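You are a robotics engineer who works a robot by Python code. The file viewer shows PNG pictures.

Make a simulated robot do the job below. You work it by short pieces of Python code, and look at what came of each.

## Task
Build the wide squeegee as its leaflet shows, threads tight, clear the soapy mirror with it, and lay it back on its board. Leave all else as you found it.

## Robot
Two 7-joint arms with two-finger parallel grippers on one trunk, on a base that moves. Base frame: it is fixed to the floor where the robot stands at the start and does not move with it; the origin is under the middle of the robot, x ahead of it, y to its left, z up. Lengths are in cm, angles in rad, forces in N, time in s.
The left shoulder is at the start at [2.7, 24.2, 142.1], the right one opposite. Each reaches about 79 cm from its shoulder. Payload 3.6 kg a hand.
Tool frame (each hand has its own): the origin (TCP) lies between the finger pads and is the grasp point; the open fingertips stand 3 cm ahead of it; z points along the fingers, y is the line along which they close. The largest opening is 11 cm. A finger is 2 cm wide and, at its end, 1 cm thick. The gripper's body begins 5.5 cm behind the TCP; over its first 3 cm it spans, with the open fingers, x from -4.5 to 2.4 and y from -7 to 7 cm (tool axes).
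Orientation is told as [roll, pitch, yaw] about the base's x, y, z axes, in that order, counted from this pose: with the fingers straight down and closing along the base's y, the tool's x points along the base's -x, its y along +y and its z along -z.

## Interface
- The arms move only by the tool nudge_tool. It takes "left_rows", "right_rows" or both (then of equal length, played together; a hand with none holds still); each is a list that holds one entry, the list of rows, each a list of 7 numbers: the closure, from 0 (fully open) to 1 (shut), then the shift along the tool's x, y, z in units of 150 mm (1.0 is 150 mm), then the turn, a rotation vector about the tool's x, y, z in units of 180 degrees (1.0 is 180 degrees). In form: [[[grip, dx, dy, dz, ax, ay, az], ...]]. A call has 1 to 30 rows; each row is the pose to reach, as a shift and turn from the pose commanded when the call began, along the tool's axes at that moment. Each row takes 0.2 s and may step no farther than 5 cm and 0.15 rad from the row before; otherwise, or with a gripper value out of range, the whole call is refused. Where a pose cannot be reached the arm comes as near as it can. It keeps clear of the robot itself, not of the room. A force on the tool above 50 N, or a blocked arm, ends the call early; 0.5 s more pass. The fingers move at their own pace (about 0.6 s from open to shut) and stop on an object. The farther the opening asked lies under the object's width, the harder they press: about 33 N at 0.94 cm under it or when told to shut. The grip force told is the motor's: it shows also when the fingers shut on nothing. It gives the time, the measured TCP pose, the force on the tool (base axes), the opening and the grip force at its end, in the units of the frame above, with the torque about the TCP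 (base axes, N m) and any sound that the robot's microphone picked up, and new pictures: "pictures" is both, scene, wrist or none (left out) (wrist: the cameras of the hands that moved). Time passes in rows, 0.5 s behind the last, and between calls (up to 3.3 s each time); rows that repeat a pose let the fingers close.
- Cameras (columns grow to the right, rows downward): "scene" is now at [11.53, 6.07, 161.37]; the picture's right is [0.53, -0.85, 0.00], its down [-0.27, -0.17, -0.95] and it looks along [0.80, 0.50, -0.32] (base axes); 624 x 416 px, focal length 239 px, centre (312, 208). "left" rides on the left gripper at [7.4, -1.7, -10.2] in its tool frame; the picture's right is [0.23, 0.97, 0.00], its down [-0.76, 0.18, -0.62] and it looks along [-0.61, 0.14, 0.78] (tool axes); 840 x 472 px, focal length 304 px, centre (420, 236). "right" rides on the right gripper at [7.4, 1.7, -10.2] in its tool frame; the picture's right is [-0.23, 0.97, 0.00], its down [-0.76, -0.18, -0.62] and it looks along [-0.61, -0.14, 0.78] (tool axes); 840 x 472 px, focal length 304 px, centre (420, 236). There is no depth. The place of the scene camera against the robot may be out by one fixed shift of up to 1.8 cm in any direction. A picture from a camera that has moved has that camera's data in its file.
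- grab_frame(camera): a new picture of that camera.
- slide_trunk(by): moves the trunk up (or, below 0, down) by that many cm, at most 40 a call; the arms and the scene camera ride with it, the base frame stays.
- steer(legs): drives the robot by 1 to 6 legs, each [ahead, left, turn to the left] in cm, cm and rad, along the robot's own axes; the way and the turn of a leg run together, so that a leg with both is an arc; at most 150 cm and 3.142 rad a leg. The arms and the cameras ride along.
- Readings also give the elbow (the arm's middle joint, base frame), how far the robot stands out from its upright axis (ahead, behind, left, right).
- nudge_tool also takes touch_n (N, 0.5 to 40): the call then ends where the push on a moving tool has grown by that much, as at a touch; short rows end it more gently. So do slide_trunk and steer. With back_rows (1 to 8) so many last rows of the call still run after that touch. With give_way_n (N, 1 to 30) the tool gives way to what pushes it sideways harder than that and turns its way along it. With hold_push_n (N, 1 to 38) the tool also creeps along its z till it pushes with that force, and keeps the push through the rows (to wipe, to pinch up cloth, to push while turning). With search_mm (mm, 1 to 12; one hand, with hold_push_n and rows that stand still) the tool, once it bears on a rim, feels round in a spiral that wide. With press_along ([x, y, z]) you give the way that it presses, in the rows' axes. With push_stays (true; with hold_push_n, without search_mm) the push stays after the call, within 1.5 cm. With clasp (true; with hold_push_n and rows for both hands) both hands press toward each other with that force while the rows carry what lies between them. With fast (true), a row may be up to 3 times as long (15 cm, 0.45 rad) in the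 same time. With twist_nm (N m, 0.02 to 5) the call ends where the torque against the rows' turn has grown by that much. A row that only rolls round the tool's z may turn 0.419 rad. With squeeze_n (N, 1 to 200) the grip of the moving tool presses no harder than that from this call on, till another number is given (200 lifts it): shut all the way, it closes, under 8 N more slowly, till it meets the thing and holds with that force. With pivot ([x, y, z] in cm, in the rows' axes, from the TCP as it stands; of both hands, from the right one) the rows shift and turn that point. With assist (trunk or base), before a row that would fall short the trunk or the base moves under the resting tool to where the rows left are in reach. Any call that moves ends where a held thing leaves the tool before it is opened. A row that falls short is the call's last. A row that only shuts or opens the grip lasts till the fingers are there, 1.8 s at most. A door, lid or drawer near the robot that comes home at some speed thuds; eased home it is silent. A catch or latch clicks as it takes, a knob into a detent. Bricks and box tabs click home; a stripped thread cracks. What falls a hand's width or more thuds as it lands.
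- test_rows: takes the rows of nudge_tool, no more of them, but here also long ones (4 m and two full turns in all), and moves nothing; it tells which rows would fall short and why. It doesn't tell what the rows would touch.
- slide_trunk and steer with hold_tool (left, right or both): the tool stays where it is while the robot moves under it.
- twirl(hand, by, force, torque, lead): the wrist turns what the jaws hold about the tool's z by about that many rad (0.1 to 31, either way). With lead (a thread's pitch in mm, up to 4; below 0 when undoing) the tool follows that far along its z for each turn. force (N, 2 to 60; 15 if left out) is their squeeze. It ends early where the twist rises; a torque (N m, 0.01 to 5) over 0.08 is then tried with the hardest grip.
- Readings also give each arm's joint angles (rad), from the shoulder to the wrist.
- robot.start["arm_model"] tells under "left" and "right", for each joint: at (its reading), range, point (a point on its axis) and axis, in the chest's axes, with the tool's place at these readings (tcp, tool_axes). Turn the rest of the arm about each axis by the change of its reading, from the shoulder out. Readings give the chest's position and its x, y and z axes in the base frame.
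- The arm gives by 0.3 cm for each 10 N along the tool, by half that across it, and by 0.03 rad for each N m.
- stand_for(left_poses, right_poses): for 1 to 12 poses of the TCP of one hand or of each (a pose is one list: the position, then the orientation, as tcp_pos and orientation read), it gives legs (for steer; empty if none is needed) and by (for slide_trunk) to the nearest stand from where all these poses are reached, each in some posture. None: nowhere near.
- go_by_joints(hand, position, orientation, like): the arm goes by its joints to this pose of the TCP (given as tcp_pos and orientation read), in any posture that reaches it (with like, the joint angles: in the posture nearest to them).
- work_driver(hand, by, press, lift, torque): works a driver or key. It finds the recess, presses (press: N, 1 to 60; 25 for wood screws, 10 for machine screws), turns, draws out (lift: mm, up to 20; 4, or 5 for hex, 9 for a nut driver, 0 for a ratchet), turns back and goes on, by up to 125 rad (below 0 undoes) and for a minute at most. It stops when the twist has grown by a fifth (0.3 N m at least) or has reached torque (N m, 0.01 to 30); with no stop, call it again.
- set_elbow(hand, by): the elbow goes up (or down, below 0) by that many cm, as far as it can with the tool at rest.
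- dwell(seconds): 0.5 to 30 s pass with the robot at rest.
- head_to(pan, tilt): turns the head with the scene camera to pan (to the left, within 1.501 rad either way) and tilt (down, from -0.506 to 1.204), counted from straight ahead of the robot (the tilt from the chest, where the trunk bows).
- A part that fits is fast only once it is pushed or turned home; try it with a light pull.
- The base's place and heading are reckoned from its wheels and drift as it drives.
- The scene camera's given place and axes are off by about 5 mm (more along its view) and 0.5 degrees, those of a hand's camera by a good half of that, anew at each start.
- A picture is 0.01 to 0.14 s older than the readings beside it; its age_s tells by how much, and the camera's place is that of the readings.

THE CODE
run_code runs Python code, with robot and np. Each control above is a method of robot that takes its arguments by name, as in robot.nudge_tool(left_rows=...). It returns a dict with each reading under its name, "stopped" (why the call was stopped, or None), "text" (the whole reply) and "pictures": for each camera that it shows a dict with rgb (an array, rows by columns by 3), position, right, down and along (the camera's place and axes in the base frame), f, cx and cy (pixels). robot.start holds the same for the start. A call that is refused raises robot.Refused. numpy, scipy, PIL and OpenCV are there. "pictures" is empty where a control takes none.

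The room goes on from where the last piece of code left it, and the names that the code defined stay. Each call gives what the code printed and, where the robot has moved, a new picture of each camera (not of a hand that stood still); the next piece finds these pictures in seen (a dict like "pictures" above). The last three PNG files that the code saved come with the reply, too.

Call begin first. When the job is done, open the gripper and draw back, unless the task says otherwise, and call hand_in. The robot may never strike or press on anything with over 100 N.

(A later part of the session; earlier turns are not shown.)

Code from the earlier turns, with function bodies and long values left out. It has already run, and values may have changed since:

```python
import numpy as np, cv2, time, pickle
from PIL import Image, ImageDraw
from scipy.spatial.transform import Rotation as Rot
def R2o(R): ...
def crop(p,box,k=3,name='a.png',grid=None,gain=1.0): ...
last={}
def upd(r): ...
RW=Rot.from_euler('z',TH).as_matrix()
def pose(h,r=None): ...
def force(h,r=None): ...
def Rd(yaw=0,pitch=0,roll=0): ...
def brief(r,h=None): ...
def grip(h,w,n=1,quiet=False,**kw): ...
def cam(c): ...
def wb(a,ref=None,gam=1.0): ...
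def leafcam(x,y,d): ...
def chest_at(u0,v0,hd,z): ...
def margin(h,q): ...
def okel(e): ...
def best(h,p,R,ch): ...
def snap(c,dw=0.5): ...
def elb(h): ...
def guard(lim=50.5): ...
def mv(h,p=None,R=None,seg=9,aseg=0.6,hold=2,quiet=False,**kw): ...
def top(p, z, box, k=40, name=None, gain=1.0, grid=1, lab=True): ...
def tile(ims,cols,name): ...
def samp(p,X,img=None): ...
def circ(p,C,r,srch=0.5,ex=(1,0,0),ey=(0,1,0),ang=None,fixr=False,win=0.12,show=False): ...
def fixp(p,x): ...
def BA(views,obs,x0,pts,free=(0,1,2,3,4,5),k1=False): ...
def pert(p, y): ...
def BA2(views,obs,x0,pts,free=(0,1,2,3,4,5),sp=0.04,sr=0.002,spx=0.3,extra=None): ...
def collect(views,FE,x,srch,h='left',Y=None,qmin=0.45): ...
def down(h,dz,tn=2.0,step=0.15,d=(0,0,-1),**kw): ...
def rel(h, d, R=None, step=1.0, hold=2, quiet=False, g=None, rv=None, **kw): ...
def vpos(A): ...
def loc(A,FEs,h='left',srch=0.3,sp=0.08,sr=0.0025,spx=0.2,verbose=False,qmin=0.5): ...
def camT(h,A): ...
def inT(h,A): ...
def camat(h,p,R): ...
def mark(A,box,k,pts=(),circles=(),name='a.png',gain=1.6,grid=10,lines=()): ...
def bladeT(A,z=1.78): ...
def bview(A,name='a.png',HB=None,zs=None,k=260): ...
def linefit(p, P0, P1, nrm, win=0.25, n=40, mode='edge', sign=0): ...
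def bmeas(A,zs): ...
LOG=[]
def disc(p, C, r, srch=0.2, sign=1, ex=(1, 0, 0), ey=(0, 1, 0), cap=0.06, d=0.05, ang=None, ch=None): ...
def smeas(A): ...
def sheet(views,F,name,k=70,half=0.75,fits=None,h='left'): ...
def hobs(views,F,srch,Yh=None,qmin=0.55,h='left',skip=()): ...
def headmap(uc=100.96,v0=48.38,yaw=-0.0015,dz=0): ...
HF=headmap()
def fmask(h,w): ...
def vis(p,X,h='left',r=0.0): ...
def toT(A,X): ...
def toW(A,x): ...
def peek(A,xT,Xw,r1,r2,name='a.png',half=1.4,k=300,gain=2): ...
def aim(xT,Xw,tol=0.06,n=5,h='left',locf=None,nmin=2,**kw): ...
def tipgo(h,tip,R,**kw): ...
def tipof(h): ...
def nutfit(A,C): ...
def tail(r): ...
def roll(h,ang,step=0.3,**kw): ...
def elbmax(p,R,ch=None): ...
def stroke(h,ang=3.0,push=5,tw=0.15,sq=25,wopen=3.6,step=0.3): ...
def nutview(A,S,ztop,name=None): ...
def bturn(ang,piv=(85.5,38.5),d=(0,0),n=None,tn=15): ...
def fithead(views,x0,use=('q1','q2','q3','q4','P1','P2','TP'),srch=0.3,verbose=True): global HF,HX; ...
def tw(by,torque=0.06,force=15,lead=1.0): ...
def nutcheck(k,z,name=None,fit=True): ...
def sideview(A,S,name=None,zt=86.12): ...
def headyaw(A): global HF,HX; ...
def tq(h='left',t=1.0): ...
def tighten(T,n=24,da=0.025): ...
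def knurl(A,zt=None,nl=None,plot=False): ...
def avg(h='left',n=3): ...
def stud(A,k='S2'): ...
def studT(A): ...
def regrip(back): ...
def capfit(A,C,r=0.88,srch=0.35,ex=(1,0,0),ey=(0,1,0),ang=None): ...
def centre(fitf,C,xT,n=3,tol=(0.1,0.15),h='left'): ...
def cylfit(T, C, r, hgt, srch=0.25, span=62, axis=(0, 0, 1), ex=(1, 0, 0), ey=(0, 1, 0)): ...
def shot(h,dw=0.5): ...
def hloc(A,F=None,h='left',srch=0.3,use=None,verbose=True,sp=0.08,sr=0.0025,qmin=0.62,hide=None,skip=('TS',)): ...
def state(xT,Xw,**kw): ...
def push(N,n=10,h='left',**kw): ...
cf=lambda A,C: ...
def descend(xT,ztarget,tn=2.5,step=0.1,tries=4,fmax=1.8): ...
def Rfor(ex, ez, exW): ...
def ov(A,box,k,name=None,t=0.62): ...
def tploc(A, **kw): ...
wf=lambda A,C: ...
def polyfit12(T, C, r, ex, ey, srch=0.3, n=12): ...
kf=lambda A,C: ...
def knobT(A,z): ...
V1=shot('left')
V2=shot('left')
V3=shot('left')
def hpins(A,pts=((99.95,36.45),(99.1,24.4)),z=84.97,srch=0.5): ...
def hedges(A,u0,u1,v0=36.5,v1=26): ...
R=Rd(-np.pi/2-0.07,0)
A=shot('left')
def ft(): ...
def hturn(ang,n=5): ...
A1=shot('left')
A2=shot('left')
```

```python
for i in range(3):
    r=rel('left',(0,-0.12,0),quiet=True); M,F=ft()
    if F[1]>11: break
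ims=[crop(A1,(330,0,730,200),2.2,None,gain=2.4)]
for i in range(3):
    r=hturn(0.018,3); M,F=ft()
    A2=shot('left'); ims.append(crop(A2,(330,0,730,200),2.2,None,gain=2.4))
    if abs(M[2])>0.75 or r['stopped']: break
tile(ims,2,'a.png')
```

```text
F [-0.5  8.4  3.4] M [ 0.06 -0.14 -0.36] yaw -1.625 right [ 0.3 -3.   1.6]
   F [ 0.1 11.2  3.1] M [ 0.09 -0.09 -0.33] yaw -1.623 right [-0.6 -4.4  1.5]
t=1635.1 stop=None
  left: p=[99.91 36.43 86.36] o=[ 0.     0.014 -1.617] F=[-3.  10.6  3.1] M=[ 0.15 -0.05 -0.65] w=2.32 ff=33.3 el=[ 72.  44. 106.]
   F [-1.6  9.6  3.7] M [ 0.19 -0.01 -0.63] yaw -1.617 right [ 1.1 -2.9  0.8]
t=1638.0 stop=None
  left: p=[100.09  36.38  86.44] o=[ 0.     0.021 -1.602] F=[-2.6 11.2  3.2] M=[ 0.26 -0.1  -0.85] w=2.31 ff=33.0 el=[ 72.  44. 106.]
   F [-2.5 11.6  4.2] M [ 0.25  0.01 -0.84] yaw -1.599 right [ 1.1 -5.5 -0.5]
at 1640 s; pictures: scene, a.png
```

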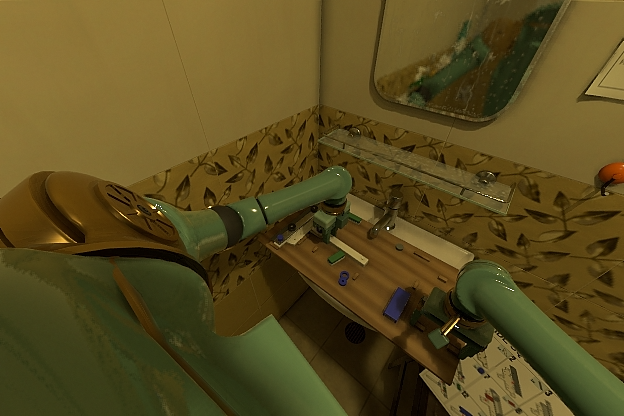

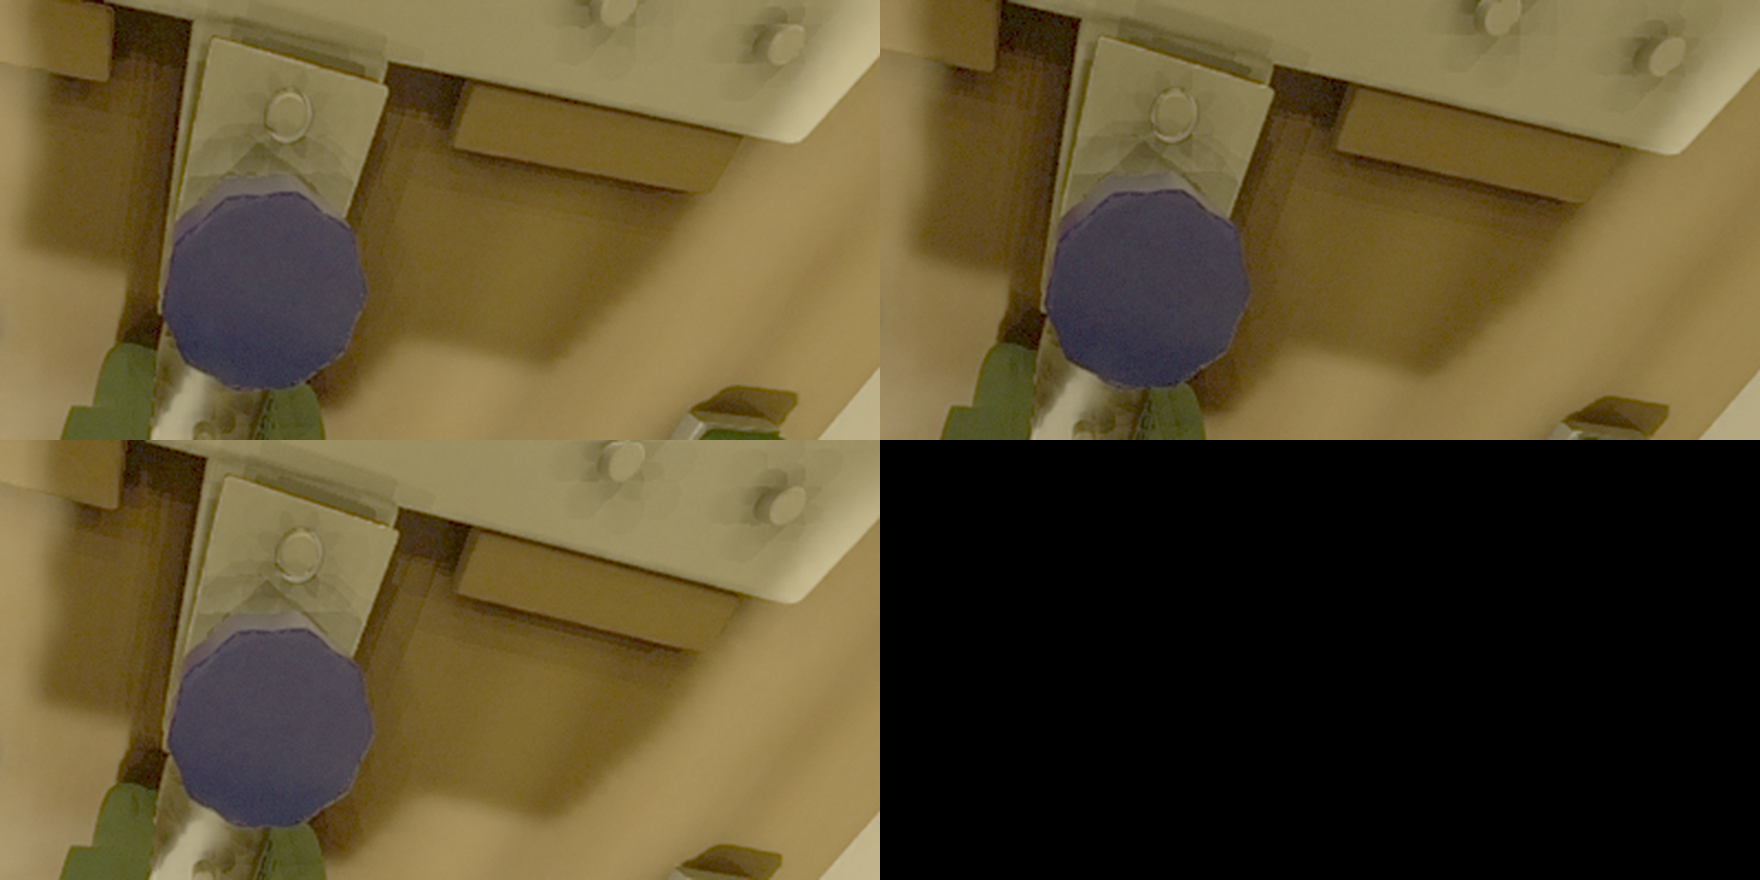

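```python
r=hturn(-0.066,5); r=rel('left',(0,0.5,0),quiet=True); M,F=ft()
r=grip('left',3.6,n=3,quiet=True)
r=rel('left',(0,0,4.2),step=1.2,quiet=True)
r=grip('left',4.3,n=2,quiet=True)
R=Rd(-2.9,0)
r=mv('left',np.r_[HF['TS'][0][:2],90.5],R,quiet=True); A=shot('left'); fithead([A],HX,use=('q1','q2','q3','q4','S1','S2'))
r=mv('left',np.r_[HF['TS'][0][:2],88.35],R,step=0.7,touch_n=5)
A=shot('left'); k=knobT(A,86.4); print(k)
r=rel('left',A['tR']@np.array([k[1][0]+0.05,k[1][1]-0.08,0]),quiet=True)
r=grip('left',0,n=5,squeeze_n=200)
def hskew(A):
    try:
        e=hedges(A,100.1,99.6,36.5,28); return np.round((e[:,0]-e[:,1])/-8.5,3),e[:,2]
    except Exception as ex: return ex
for i in range(6):
    y0=R2o(pose('left')[1])[2]
    r=upd(robot.nudge_tool(left_rows=[[[1,0,0,0,0,0,-0.04*(j+1)/np.pi] for j in range(8)]],twist_nm=0.7))
    M=RW.T@np.array(r['left_moment']); A=shot('left',0.8)
    print(i,r['stopped'] or '',r.get('heard',''),'yaw',R2o(pose('left')[1])[2].round(2),'M',M.round(2),round(knobT(A,86.4)[2]%0.628,2),last['left_gripper_width'],force('left').round(1))
    if r['stopped']: break
```

```text
t=1641.3 stop=None
  left: p=[100.09  36.34  86.44] o=[ 0.002  0.02  -1.627] F=[3.  9.1 1.2] M=[ 0.2  -0.07  0.33] w=2.28 ff=32.9 el=[ 73.  44. 105.]
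   F [0.7 1.4 1.7] M [ 0.35 -0.04  0.14] yaw -1.636 right [ 0.1 -3.5  1.2]
head [100.252  47.233  -0.005] [(0, 'q3', 0.0), (0, 'S1', 0.0)]
t=1652.5 stop=None
  left: p=[100.28  39.88  88.32] o=[-0.003  0.003 -2.899] F=[-0.1 -0.5  0. ] M=[-0.01  0.   -0.01] w=4.3 ff=0.1 el=[ 72.  46. 107.]
(np.float32(0.3269846), array([ 0.112, -0.002,  1.891]), np.float64(0.03))
t=1655.1 stop=None
  left: p=[100.26  40.    88.37] o=[ 0.002 -0.005 -2.898] F=[-0.7  0.2 -1.1] M=[-0.05  0.01  0.02] w=2.85 ff=33.0 el=[ 72.  46. 107.]
0   yaw -2.59 M [ 0.    0.03 -0.23] 0.23 2.88 [-0.1 -0.8 -0.8]
1   yaw -2.26 M [ 0.01  0.04 -0.12] 0.25 2.81 [ 3.1 -1.3  2.3]
2   yaw -1.94 M [-0.02  0.01 -0.33] 0.61 2.87 [ 0.8 -2.3  1.8]
3   yaw -1.62 M [ 0.04  0.01 -0.36] 0.59 2.87 [ 1.2 -1.1  1.2]
4   yaw -1.3 M [-0.01  0.03 -0.33] 0.53 2.87 [ 1.8 -1.4  1.3]
5   yaw -0.98 M [-0.04 -0.   -0.17] 0.53 2.87 [-2.5 -0.8  1.1]
at 1673 s; pictures: scene, left
```

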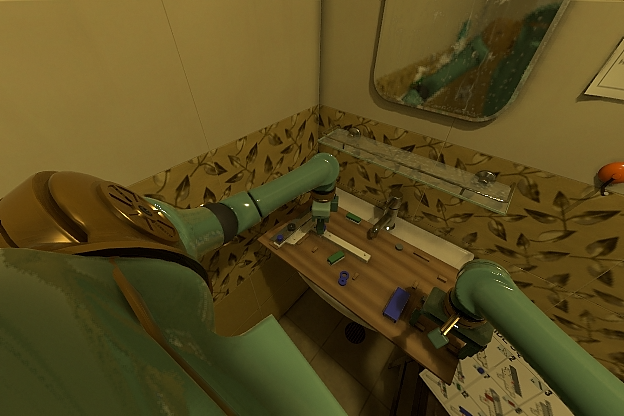

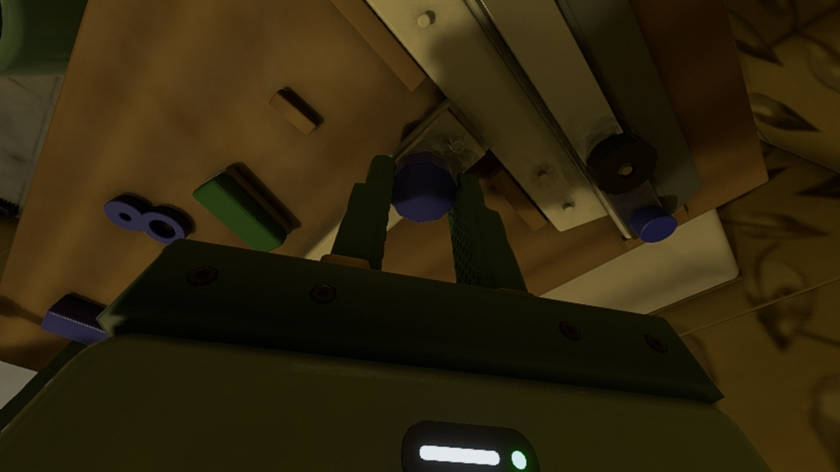

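```python
def skewview(name='a.png'):
    A=shot('left'); x=fithead([A],HX,use=('q1','q2','q3','q4','S1','S2'),srch=0.5)
    top(A,84.46,(88,113,20,52),34,name,1.7,grid=2); return A
r=grip('left',4.3,n=3,quiet=True)
r=rel('left',(0,0,3.5),step=1.2,quiet=True)
r=grip('left',11,n=2,quiet=True)
r=mv('left',(100.3,36.5,96),Rd(-np.pi/2,0),quiet=True)
A=skewview()
for u1 in (99.4,100.2,101.0): print(hedges(A,100.3+(u1-100.3)*0.27,u1,36.5,26))
```

```text
head [100.392  47.428  -0.005] [(0, 'q4', 0.0)]
[[100.436  99.784   0.825]
 [100.447  99.767   0.725]]
[[100.474 100.73    0.625]
 [100.546 100.76    0.5  ]]
[[100.44  100.85    1.   ]
 [100.518 100.918   1.   ]]
at 1679 s; pictures: scene, left, a.png
```

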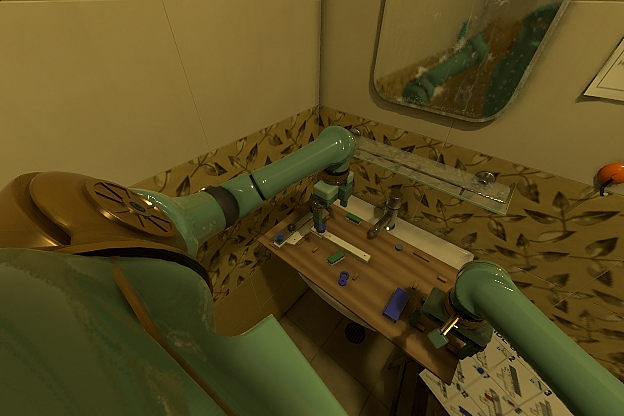

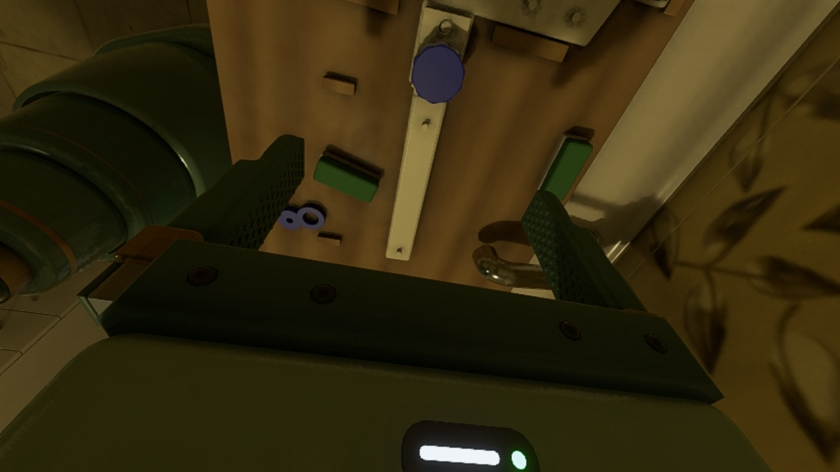

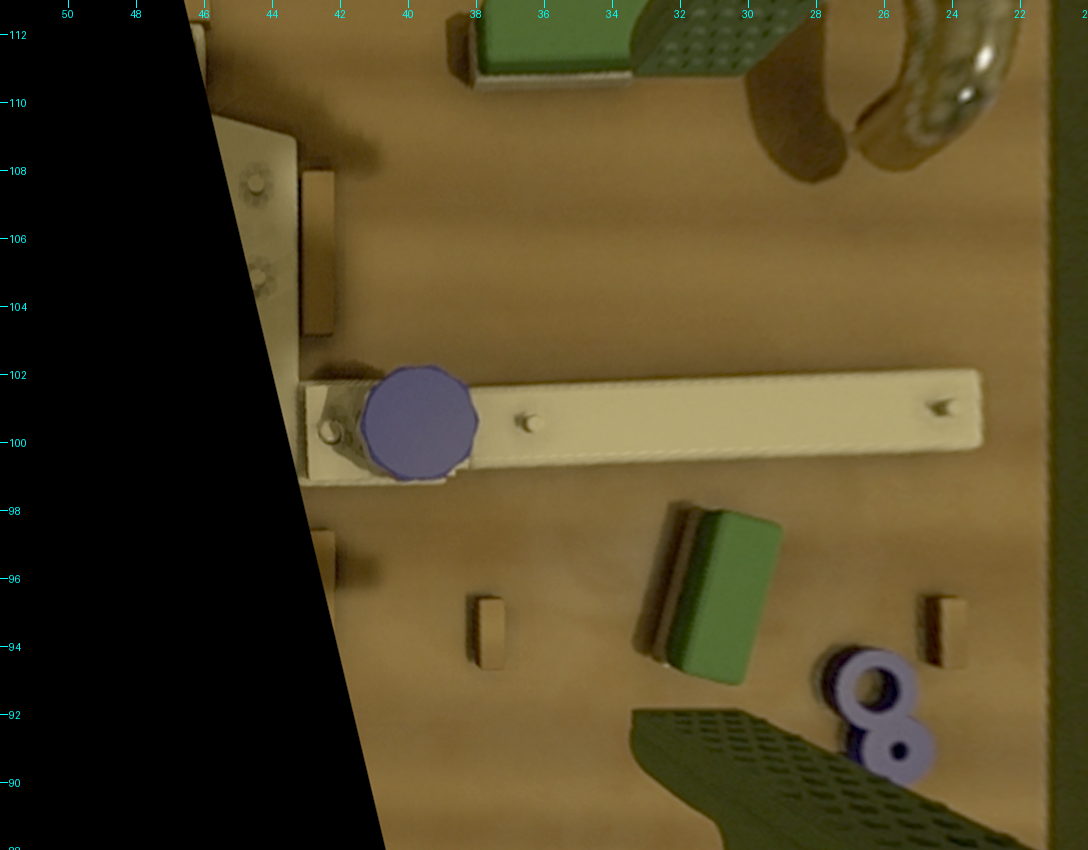

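```python
R=Rd(-np.pi/2+0.038,0)
r=grip('left',3.5,n=2,quiet=True)
r=mv('left',(100.4,36.3,88.8),R,quiet=True)
r=mv('left',(100.4,36.3,86.3),R,step=0.6,touch_n=4)
r=grip('left',0,n=5,squeeze_n=200)
for i in range(3):
    M,F=ft()
    if F[1]>5: break
    r=rel('left',(0,-0.12,0),quiet=True)
A1=shot('left'); ims=[crop(A1,(330,0,730,200),2.2,None,gain=2.4)]
for i in range(2):
    r=hturn(-0.021,3); M,F=ft()
    A2=shot('left'); ims.append(crop(A2,(330,0,730,200),2.2,None,gain=2.4))
    if abs(M[2])>0.5 or r['stopped']: break
tile(ims,2,'a.png')
```

```text
t=1682.3 stop=None
  left: p=[100.44  36.13  86.3 ] o=[-0.003  0.    -1.531] F=[-0.4 -0.7  0.4] M=[0.04 0.01 0.  ] w=3.46 ff=0.0 el=[ 72.  43. 105.]
t=1684.1 stop=None
  left: p=[100.41  36.18  86.25] o=[ 0.008 -0.001 -1.531] F=[-0.8 -0.6 -0.4] M=[-0.04 -0.09  0.01] w=2.26 ff=32.6 el=[ 72.  43. 104.]
   F [ 0.3 -0.   0.4] M [-0.06 -0.11  0.01] yaw -1.531 right [ 0.3 -2.9  1.3]
   F [0.  1.  0.3] M [-0.05 -0.1  -0.02] yaw -1.531 right [ 0.1 -2.9  0.6]
   F [-0.7  2.7  0. ] M [-0.01 -0.07 -0.13] yaw -1.534 right [ 0.6 -3.8  0.7]
t=1692.0 stop=None
  left: p=[100.42  36.15  86.21] o=[ 0.009  0.001 -1.54 ] F=[ 1.2  5.2 -0.6] M=[-0.01 -0.08  0.35] w=2.26 ff=32.9 el=[ 72.  43. 104.]
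   F [1.1 4.7 0.3] M [-0.07 -0.02  0.33] yaw -1.54 right [-0.4 -5.1  2. ]
t=1694.7 stop=None
  left: p=[100.51  36.14  86.13] o=[ 0.006  0.001 -1.552] F=[-0.3  4.9  0.4] M=[-0.02  0.04  0.5 ] w=2.26 ff=32.5 el=[ 72.  43. 105.]
   F [-0.2  5.5  0.4] M [-0.04 -0.02  0.44] yaw -1.552 right [-0.5 -3.8  1.2]
at 1697 s; pictures: scene, left, a.png
```

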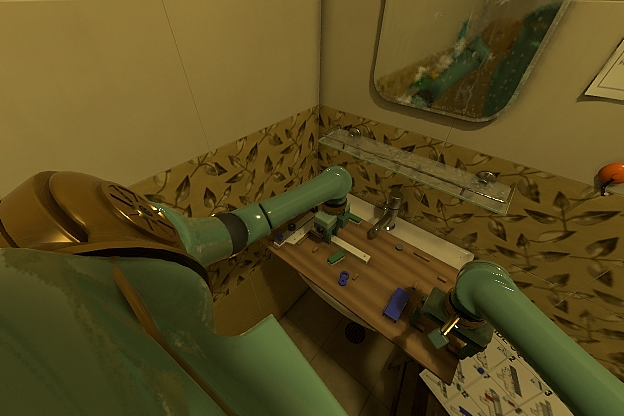

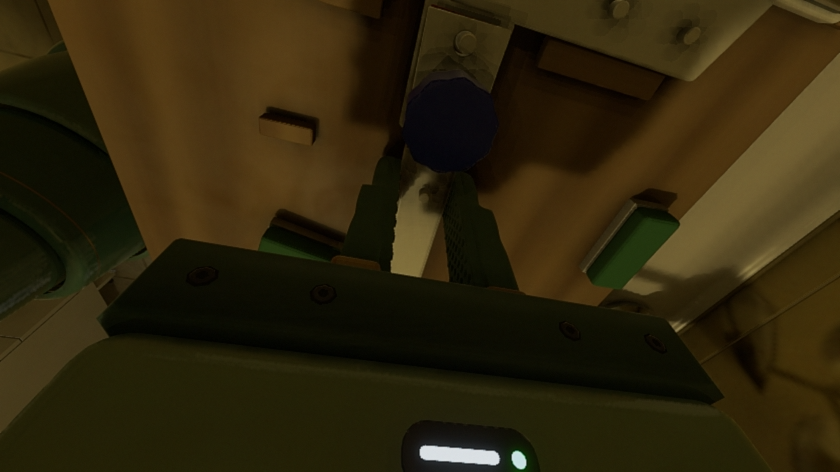

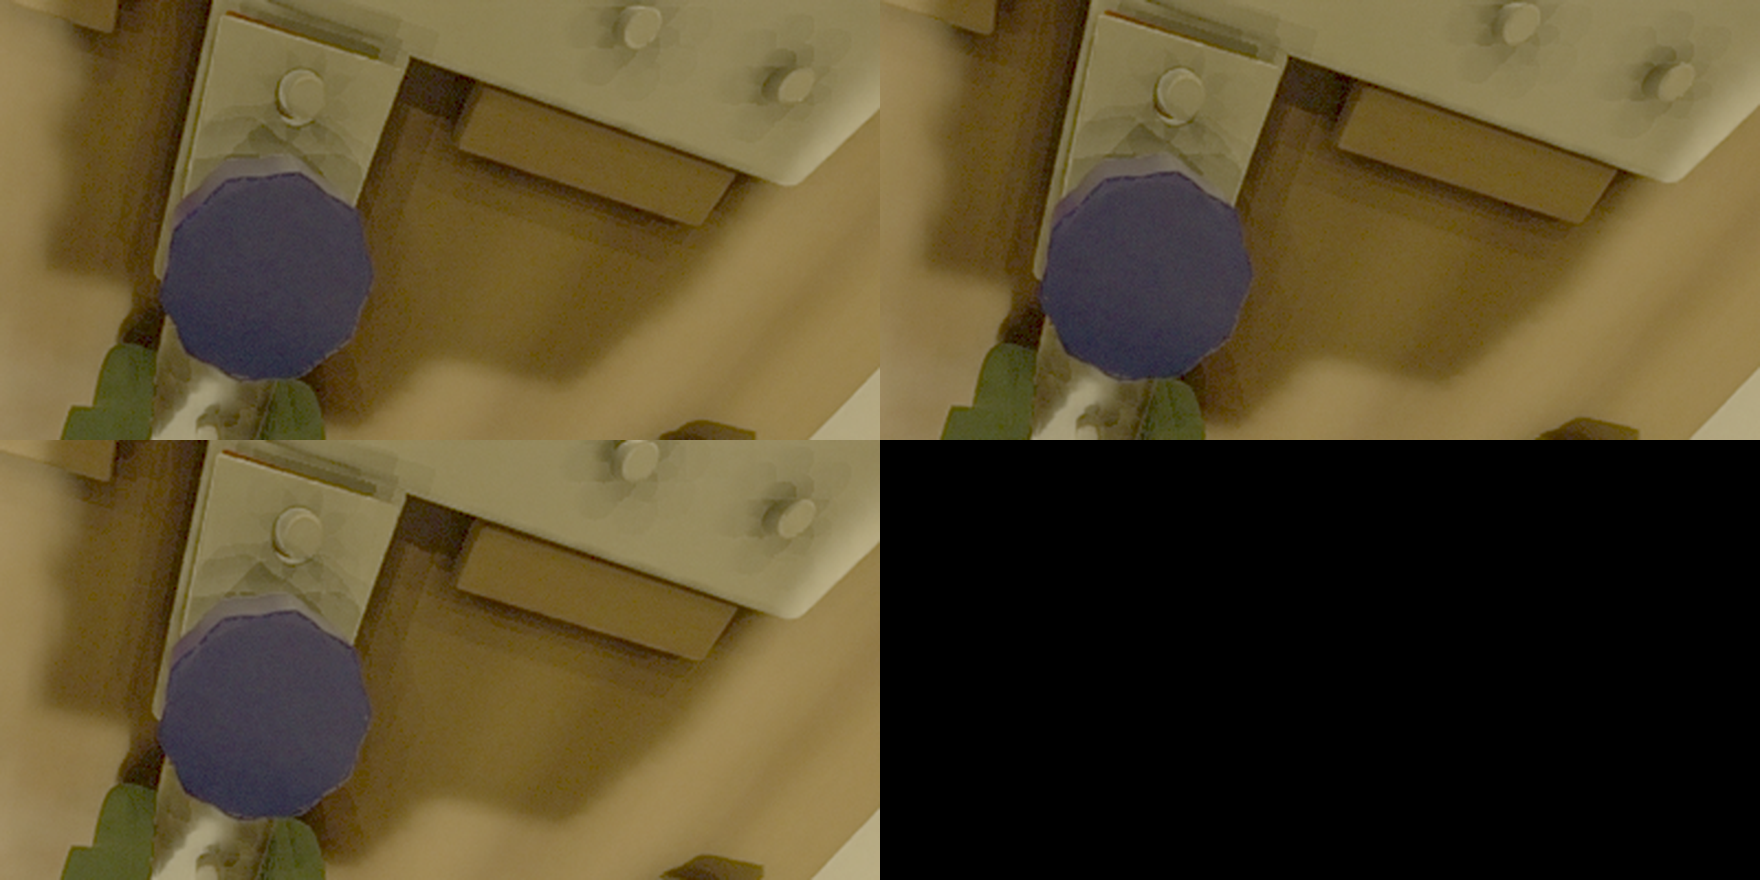

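```python
r=hturn(0.038,4); r=rel('left',(0,0.3,0),quiet=True); M,F=ft()
r=grip('left',3.6,n=3,quiet=True)
r=rel('left',(0,0,4.2),step=1.2,quiet=True)
sel=[a for a in LOG if 1652<a['t']<1674]+[a for a in LOG if 1508<a['t']<1553][::2]
ims=[]
for a in sel:
    im=top(a,84.46,(96,105,23,45),18,None,2.0,grid=0); d=ImageDraw.Draw(im); d.text((3,3),f"{a['t']:.0f} yaw {R2o(a['tR'])[2]:.2f}",fill='white')
    for u in(99.1,101.5): d.line([(0,(105-u)*18),(396,(105-u)*18)],fill='cyan')
    ims.append(im)
tile(ims,4,'a.png')
```

```text
t=1697.8 stop=None
  left: p=[100.43  36.07  86.19] o=[ 0.006  0.001 -1.547] F=[-0.8  4.5  0.4] M=[ 0.04 -0.09 -0.27] w=2.26 ff=32.8 el=[ 72.  43. 104.]
   F [ 0.3 -0.2  0. ] M [-0.06 -0.03 -0.04] yaw -1.536 right [ 1.  -2.7  2.2]
at 1703 s; pictures: scene, left, a.png
```

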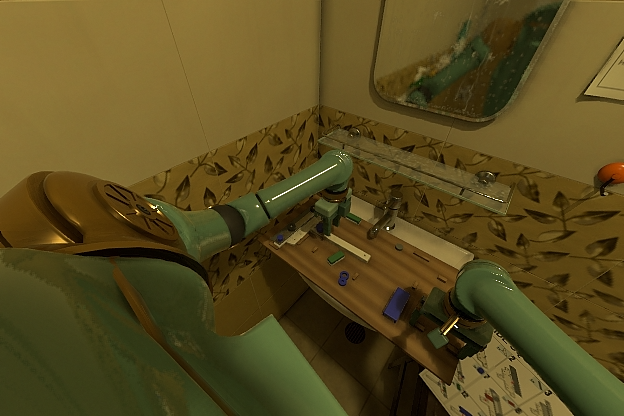

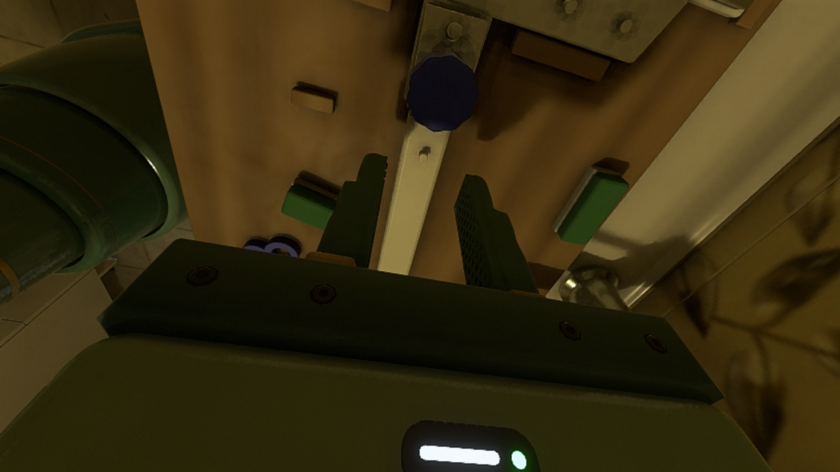

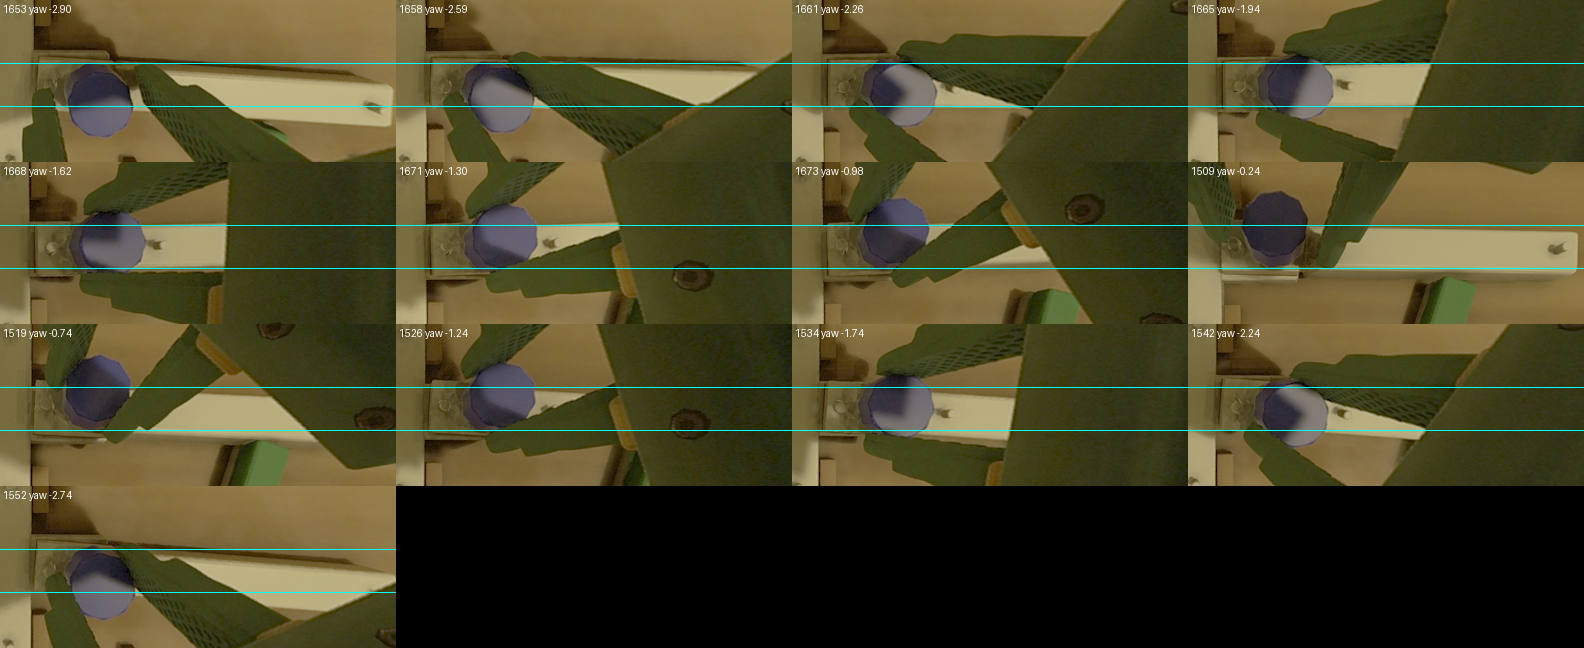

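```python
def sskew():
    Ss=[cam('scene') for i in range(2)]; S=dict(Ss[0]); S['rgb']=np.round(np.mean([s['rgb'] for s in Ss],0)).astype(np.uint8); S.pop('_f',None)
    t=np.arange(-4,4.01,0.1); vv=np.arange(24.5,30,0.25)
    X=np.stack(np.broadcast_arrays(100.4+t[None,:],vv[:,None],84.2),-1); I=samp(S,X).sum(-1); pr=I.mean(0); w=np.clip(pr-(pr.min()+pr.max())/2,0,None)
    return float((w*t).sum()/w.sum())
r=grip('left',4.3,n=2,quiet=True)
R=Rd(-0.9,0)
r=mv('left',np.r_[HF['TS'][0][:2],90.5],R,quiet=True); A=shot('left'); fithead([A],HX,use=('q1','q2','q3','q4','S1','S2'))
r=mv('left',np.r_[HF['TS'][0][:2],88.35],R,step=0.7,touch_n=5)
A=shot('left'); k=knobT(A,86.42); print(k)
r=rel('left',A['tR']@np.array([k[1][0]+0.05,k[1][1]-0.08,0]),quiet=True)
s0=sskew(); print('scene',s0,sskew())
r=grip('left',0,n=5,squeeze_n=200); print(sskew())
for i in range(8):
    r=tighten(0.45,n=10,da=0.025)
    M=RW.T@np.array(r['left_moment'])
    A=shot('left',1.5); sk=0.043+(sskew()-s0)/13; print('   skew',round(sk,3),'phase',round(knobT(A,86.4)[2]%0.628,2),last['left_gripper_width'],force('left').round(1))
    if r['stopped'] or M[2]>0.44 or sk<-0.02: break
```

```text
head [100.276  47.339   0.011] [(0, 'q2', 0.02), (0, 'q3', 0.05), (0, 'q4', 0.09), (0, 'S2', 0.03)]
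t=1707.6 stop=None
  left: p=[100.34  40.04  88.35] o=[-0.007 -0.004 -0.903] F=[-0.  -0.6  0.2] M=[ 0.02 -0.01 -0.03] w=4.28 ff=0.0 el=[ 72.  45. 106.]
(np.float32(0.35523084), array([-0.142,  0.004,  1.953]), np.float64(-0.010000000000000002))
scene 1.4951481066929064 1.4943379473302545
t=1710.2 stop=None
  left: p=[100.34  39.79  88.5 ] o=[-0.009 -0.006 -0.905] F=[ 0.8 -1.   1.1] M=[-0.02 -0.02 -0.02] w=2.84 ff=32.8 el=[ 72.  45. 106.]
1.3967191099653569
turned 0.231 M [-0.06 -0.03  0.31] F [ 1.3 -1.6 -0.1]
left joints allow a turn about the tool's z of: [2.793, -4.887]
   skew -0.01 phase 0.0 2.84 [ 0.8 -0.6 -0.7]
turned 0.241 M [-0.01 -0.01  0.3 ] F [ 0.6 -2.   1.7]
left joints allow a turn about the tool's z of: [2.443, -5.061]
   skew -0.04 phase 0.62 2.84 [-0.5 -2.3  1.3]
at 1721 s; pictures: scene, left
```

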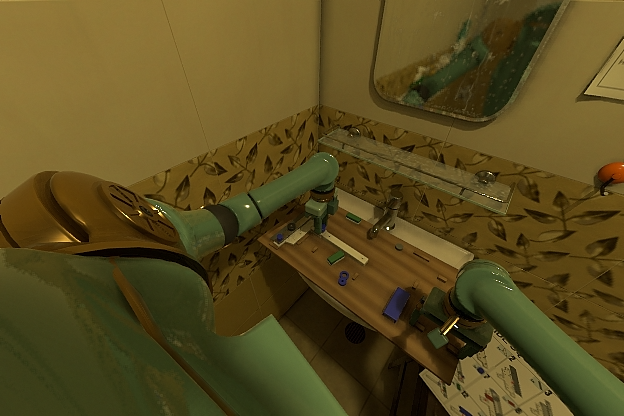

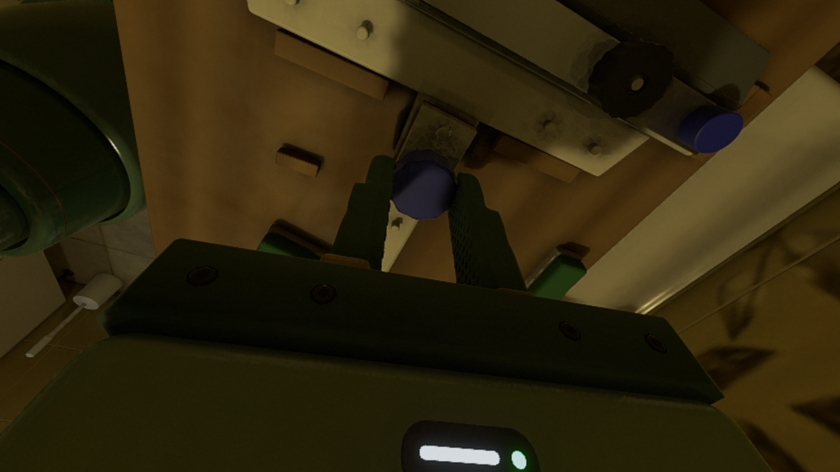

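```python
for i in range(6):
    r=tighten(0.5,n=10,da=0.025)
    M=RW.T@np.array(r['left_moment'])
    A=shot('left',1.5); sk=0.043+(sskew()-s0)/13; print('   skew',round(sk,3),'phase',round(knobT(A,86.4)[2]%0.628,2),last['left_gripper_width'],force('left').round(1))
    if r['stopped'] or M[2]>0.5: break
```

```text
turned 0.243 M [-0.01  0.1   0.34] F [ 1.3 -1.9  2.1]
left joints allow a turn about the tool's z of: [2.269, -5.411]
   skew -0.055 phase 0.03 2.84 [-0.2 -0.9  1.1]
turned 0.238 M [-0.02  0.02  0.39] F [ 1.  -3.8  1.6]
left joints allow a turn about the tool's z of: [1.92, -5.585]
   skew -0.072 phase 0.59 2.84 [ 1.3 -2.7  0.7]
turned 0.24 M [-0.04 -0.04  0.41] F [-2.7  0.5  0.8]
left joints allow a turn about the tool's z of: [1.745, -5.76]
   skew -0.083 phase 0.59 2.84 [-1.7  1.1  1.1]
turned 0.247 M [-0.04  0.01  0.36] F [-2.3  0.7  1.3]
left joints allow a turn about the tool's z of: [1.571, -6.109]
   skew -0.082 phase 0.11 2.85 [-0.8  0.7  1.3]
turned 0.239 M [-0.02  0.05  0.43] F [-1.  -0.4  0.7]
left joints allow a turn about the tool's z of: [1.222, -6.283]
   skew -0.083 phase 0.33 2.86 [-0.9  0.   0.6]
turned 0.248 M [ 0.02 -0.02  0.28] F [-1.1  1.1  0.1]
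left joints allow a turn about the tool's z of: [1.047, -6.283]
   skew -0.08 phase 0.29 2.91 [-0.8  0.6 -0.3]
at 1752 s; pictures: scene, left
```

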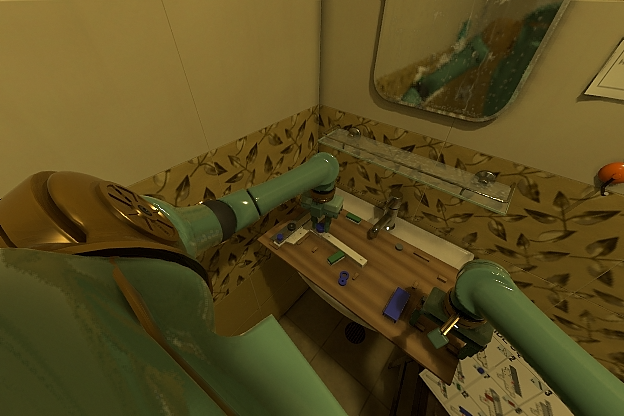

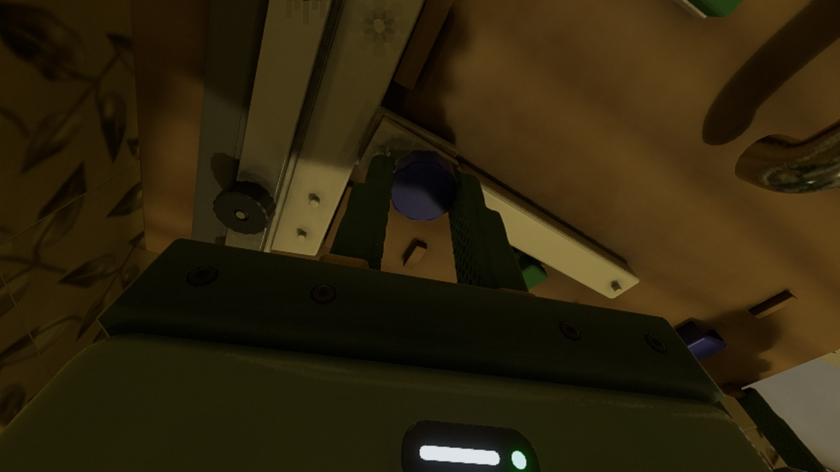

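```python
def wskew(A,u1):
    x=fithead([A],HX,use=('q1','q2','q3','q4','S1'),srch=0.4,verbose=False)
    f=disc(A,(u1,24.45,84.97),0.21,0.5,cap=0.02,d=0.06); TS_=HF['TS'][0]
    return round((f['C'][0]-TS_[0])/(TS_[1]-f['C'][1])-x[2],3),f['C'].round(2),round(f['q'],2),x.round(3)
A=shot('left'); w=wskew(A,99.1); print(w); u1=w[1][0]; ph0=knobT(A,86.4)[2]
for i in range(7):
    r=upd(robot.nudge_tool(left_rows=[[[1,0,0,0,0,0,-0.025*(j+1)/np.pi] for j in range(3)]],twist_nm=0.7))
    M=RW.T@np.array(r['left_moment']); A=shot('left',1.5); w=wskew(A,u1+0.15); u1=w[1][0]; sk=0.043+(sskew()-s0)/13
    print(i,'M',M[2].round(2),'phase',round(knobT(A,86.4)[2]%0.628,2),last['left_gripper_width'],'scene skew',round(sk,3),w)
    if sk>-0.022: break
```

```text
(np.float64(-0.084), array([98.96, 24.1 , 84.97]), 0.68, array([100.353,  47.246,  -0.002]))
0 M -0.3 phase 0.29 2.89 scene skew -0.052 (np.float64(-0.082), array([99.34, 24.12, 84.97]), 0.76, array([100.189,  47.247,   0.019]))
1 M -0.24 phase 0.43 2.89 scene skew -0.04 (np.float64(-0.071), array([99.54, 24.19, 84.97]), 0.96, array([100.308,  47.275,   0.016]))
2 M -0.22 phase 0.27 2.89 scene skew -0.034 (np.float64(-0.036), array([100.17,  24.94,  84.97]), 0.66, array([100.286,  47.247,   0.019]))
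3 M -0.22 phase 0.25 2.85 scene skew -0.032 (np.float64(0.012), array([100.85,  24.89,  84.97]), 0.41, array([100.372,  47.234,   0.013]))
4 M -0.24 phase 0.21 2.84 scene skew -0.028 (np.float64(-0.001), array([100.64,  24.52,  84.97]), 0.45, array([100.305,  47.332,   0.016]))
5 M -0.23 phase 0.47 2.84 scene skew -0.021 (np.float64(0.025), array([100.98,  24.27,  84.97]), 0.55, array([100.301,  47.3  ,   0.012]))
at 1767 s; pictures: scene, left
```

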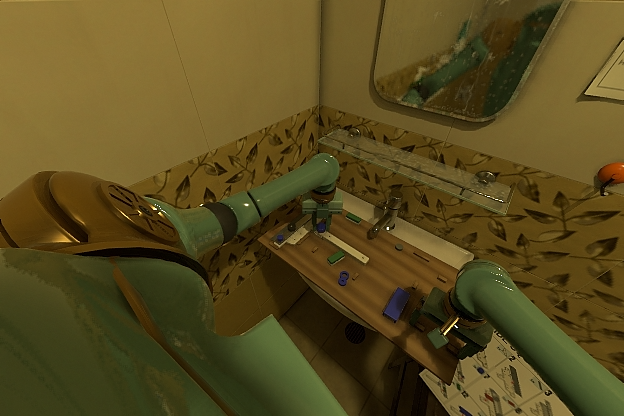

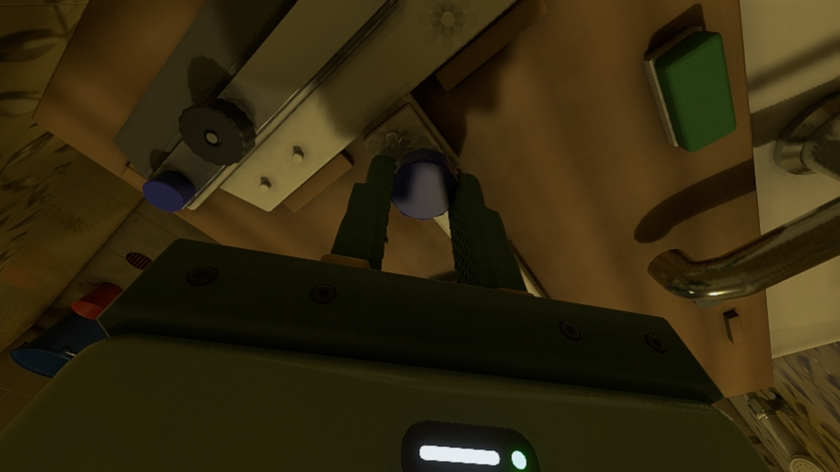

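```python
r=grip('left',4.3,n=3,quiet=True)
r=rel('left',(0,0,3.5),step=1.2,quiet=True)
r=grip('left',11,n=2,quiet=True)
r=mv('left',(100.3,39,98),Rd(-np.pi/2,0),quiet=True)
A=skewview()
def hang(A):
    e=max((hedges(A,100.3+(u1-100.3)*0.27,u1,36.5,27) for u1 in (99.4,99.8,100.2,100.6)),key=lambda e:e[:,2].sum()); return ((e[:,1]-e[:,0])/9.5).round(4),e
def headang(A):
    o=[]
    for a,b in((92.3,97.0),(103.5,108.3)):
        x,q=linefit(A,(a,43.25,83.7),(b,43.25,83.7),(0,1,0),win=0.35); o.append(((a+b)/2,43.25+x.mean(),q))
    return (o[1][1]-o[0][1])/(o[1][0]-o[0][0]),o
print(hang(A)); print(headang(A))
```

```text
head [100.293  47.333   0.004] [(0, 'q3', 0.01), (0, 'q4', 0.01)]
(array([-0.02 , -0.022]), array([[100.136,  99.944,   0.975],
       [100.21 , 100.002,   1.   ]]))
(np.float64(0.009414853668660801), [(94.65, np.float64(43.159185957306114), 1.0), (105.9, np.float64(43.26510306107855), 1.0)])
at 1773 s; pictures: scene, left, a.png
```

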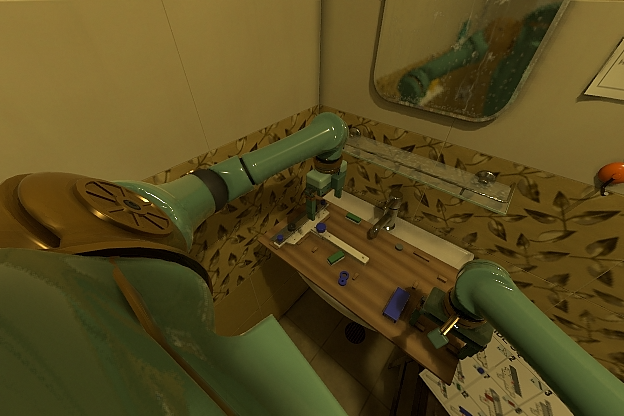

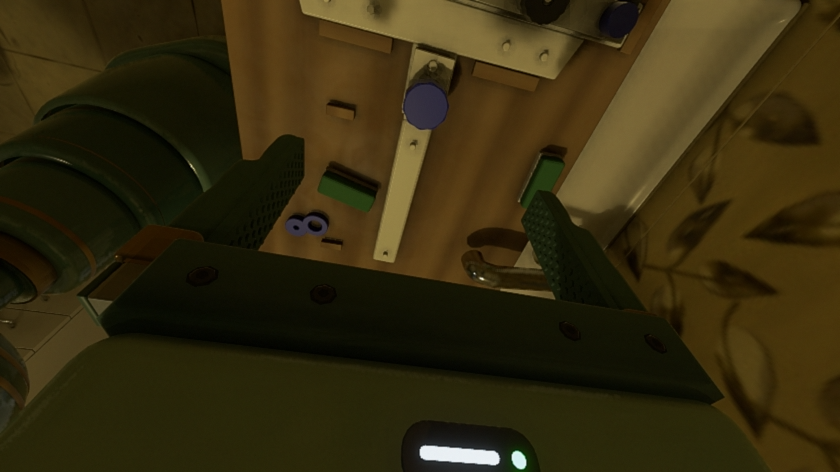

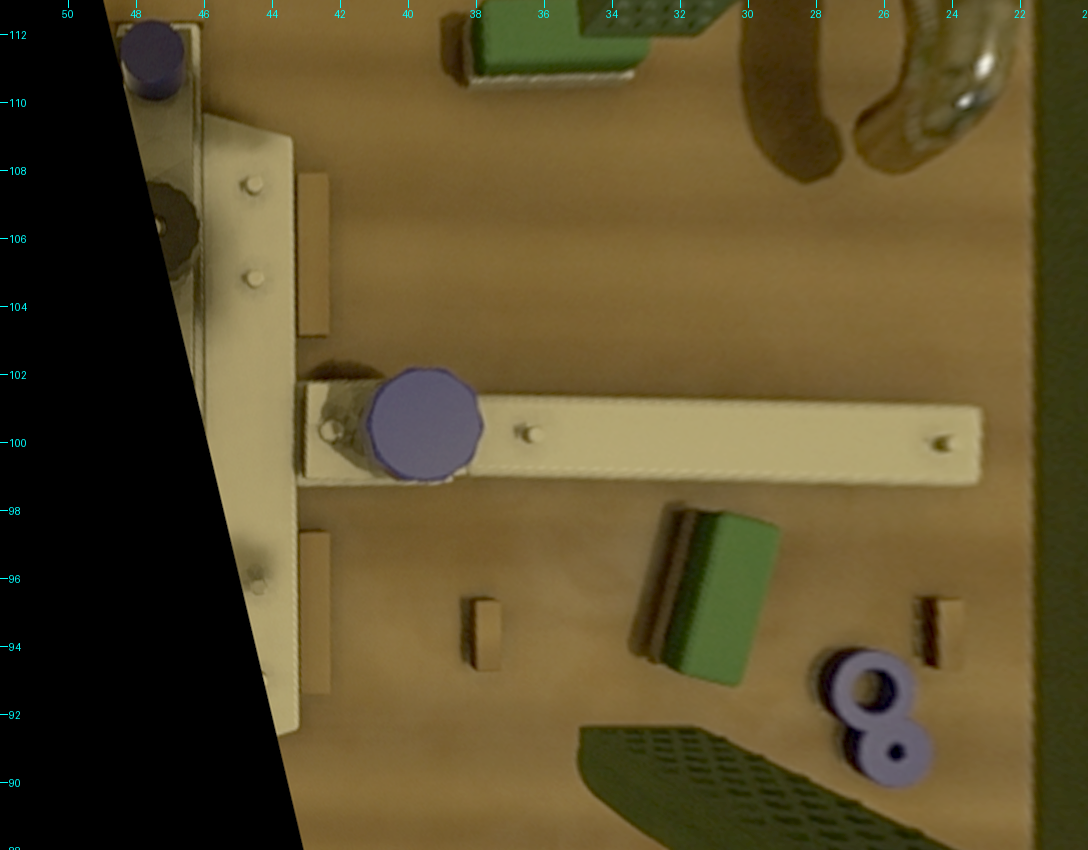

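```python
R=Rd(-0.24,0)
r=grip('left',3.0,n=2,quiet=True)
r=mv('left',(96.5,32,92),Rd(-0.7,0),quiet=True)
r=mv('left',(95.45,30.62,88.6),R)
A=shot('left'); top(A,84.3,(91,101,26,36),70,'b.png',1.8)
r=mv('left',(95.45,30.62,86.25),R,step=0.6,touch_n=4)
r=grip('left',0,n=5,squeeze_n=12)
r=rel('left',(-0.3,0,0.7),step=0.4,quiet=True)
r=mv('left',(92.6,32.2,86.95),Rd(0,0),step=1)
r=down('left',0.85,tn=2.8,step=0.1)
A=shot('left'); Image.fromarray(A['rgb']).save('a.png')
```

```text
t=1777.7 stop=None
  left: p=[95.46 30.83 88.63] o=[-0.004 -0.006 -0.24 ] F=[-0.1  0.1 -0.4] M=[0.01 0.02 0.02] w=2.92 ff=0.2 el=[ 71.  47. 107.]
t=1779.7 stop=None
  left: p=[95.5  30.52 86.22] o=[ 0.002  0.003 -0.241] F=[-0.6  0.1  0.6] M=[0.01 0.02 0.01] w=2.92 ff=0.1 el=[ 71.  46. 106.]
t=1782.1 stop=None
  left: p=[95.48 30.55 86.22] o=[ 0.001  0.006 -0.242] F=[0.4 0.9 1.9] M=[0.04 0.04 0.01] w=1.98 ff=9.5 el=[ 71.  46. 106.]
t=1784.3 stop=None
  left: p=[92.43 32.28 87.06] o=[ 0.003  0.001 -0.005] F=[-0.2 -0.2 -0.3] M=[ 0.   -0.02  0.  ] w=1.98 ff=9.9 el=[ 69.  48. 107.]
t=1786.8 stop=stopped in row 9 (left hand): the force on the tool changed by as much as was asked; the commanded pose now lies on the row's line, as far along as the tool got
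  left: p=[92.5  32.22 86.23] o=[ 0.002  0.001 -0.   ] F=[ 0.9 -0.7  2.5] M=[ 0.01  0.06 -0.01] w=1.98 ff=10.4 el=[ 68.  48. 106.]
at 1787 s; pictures: scene, left, b.png, a.png
```

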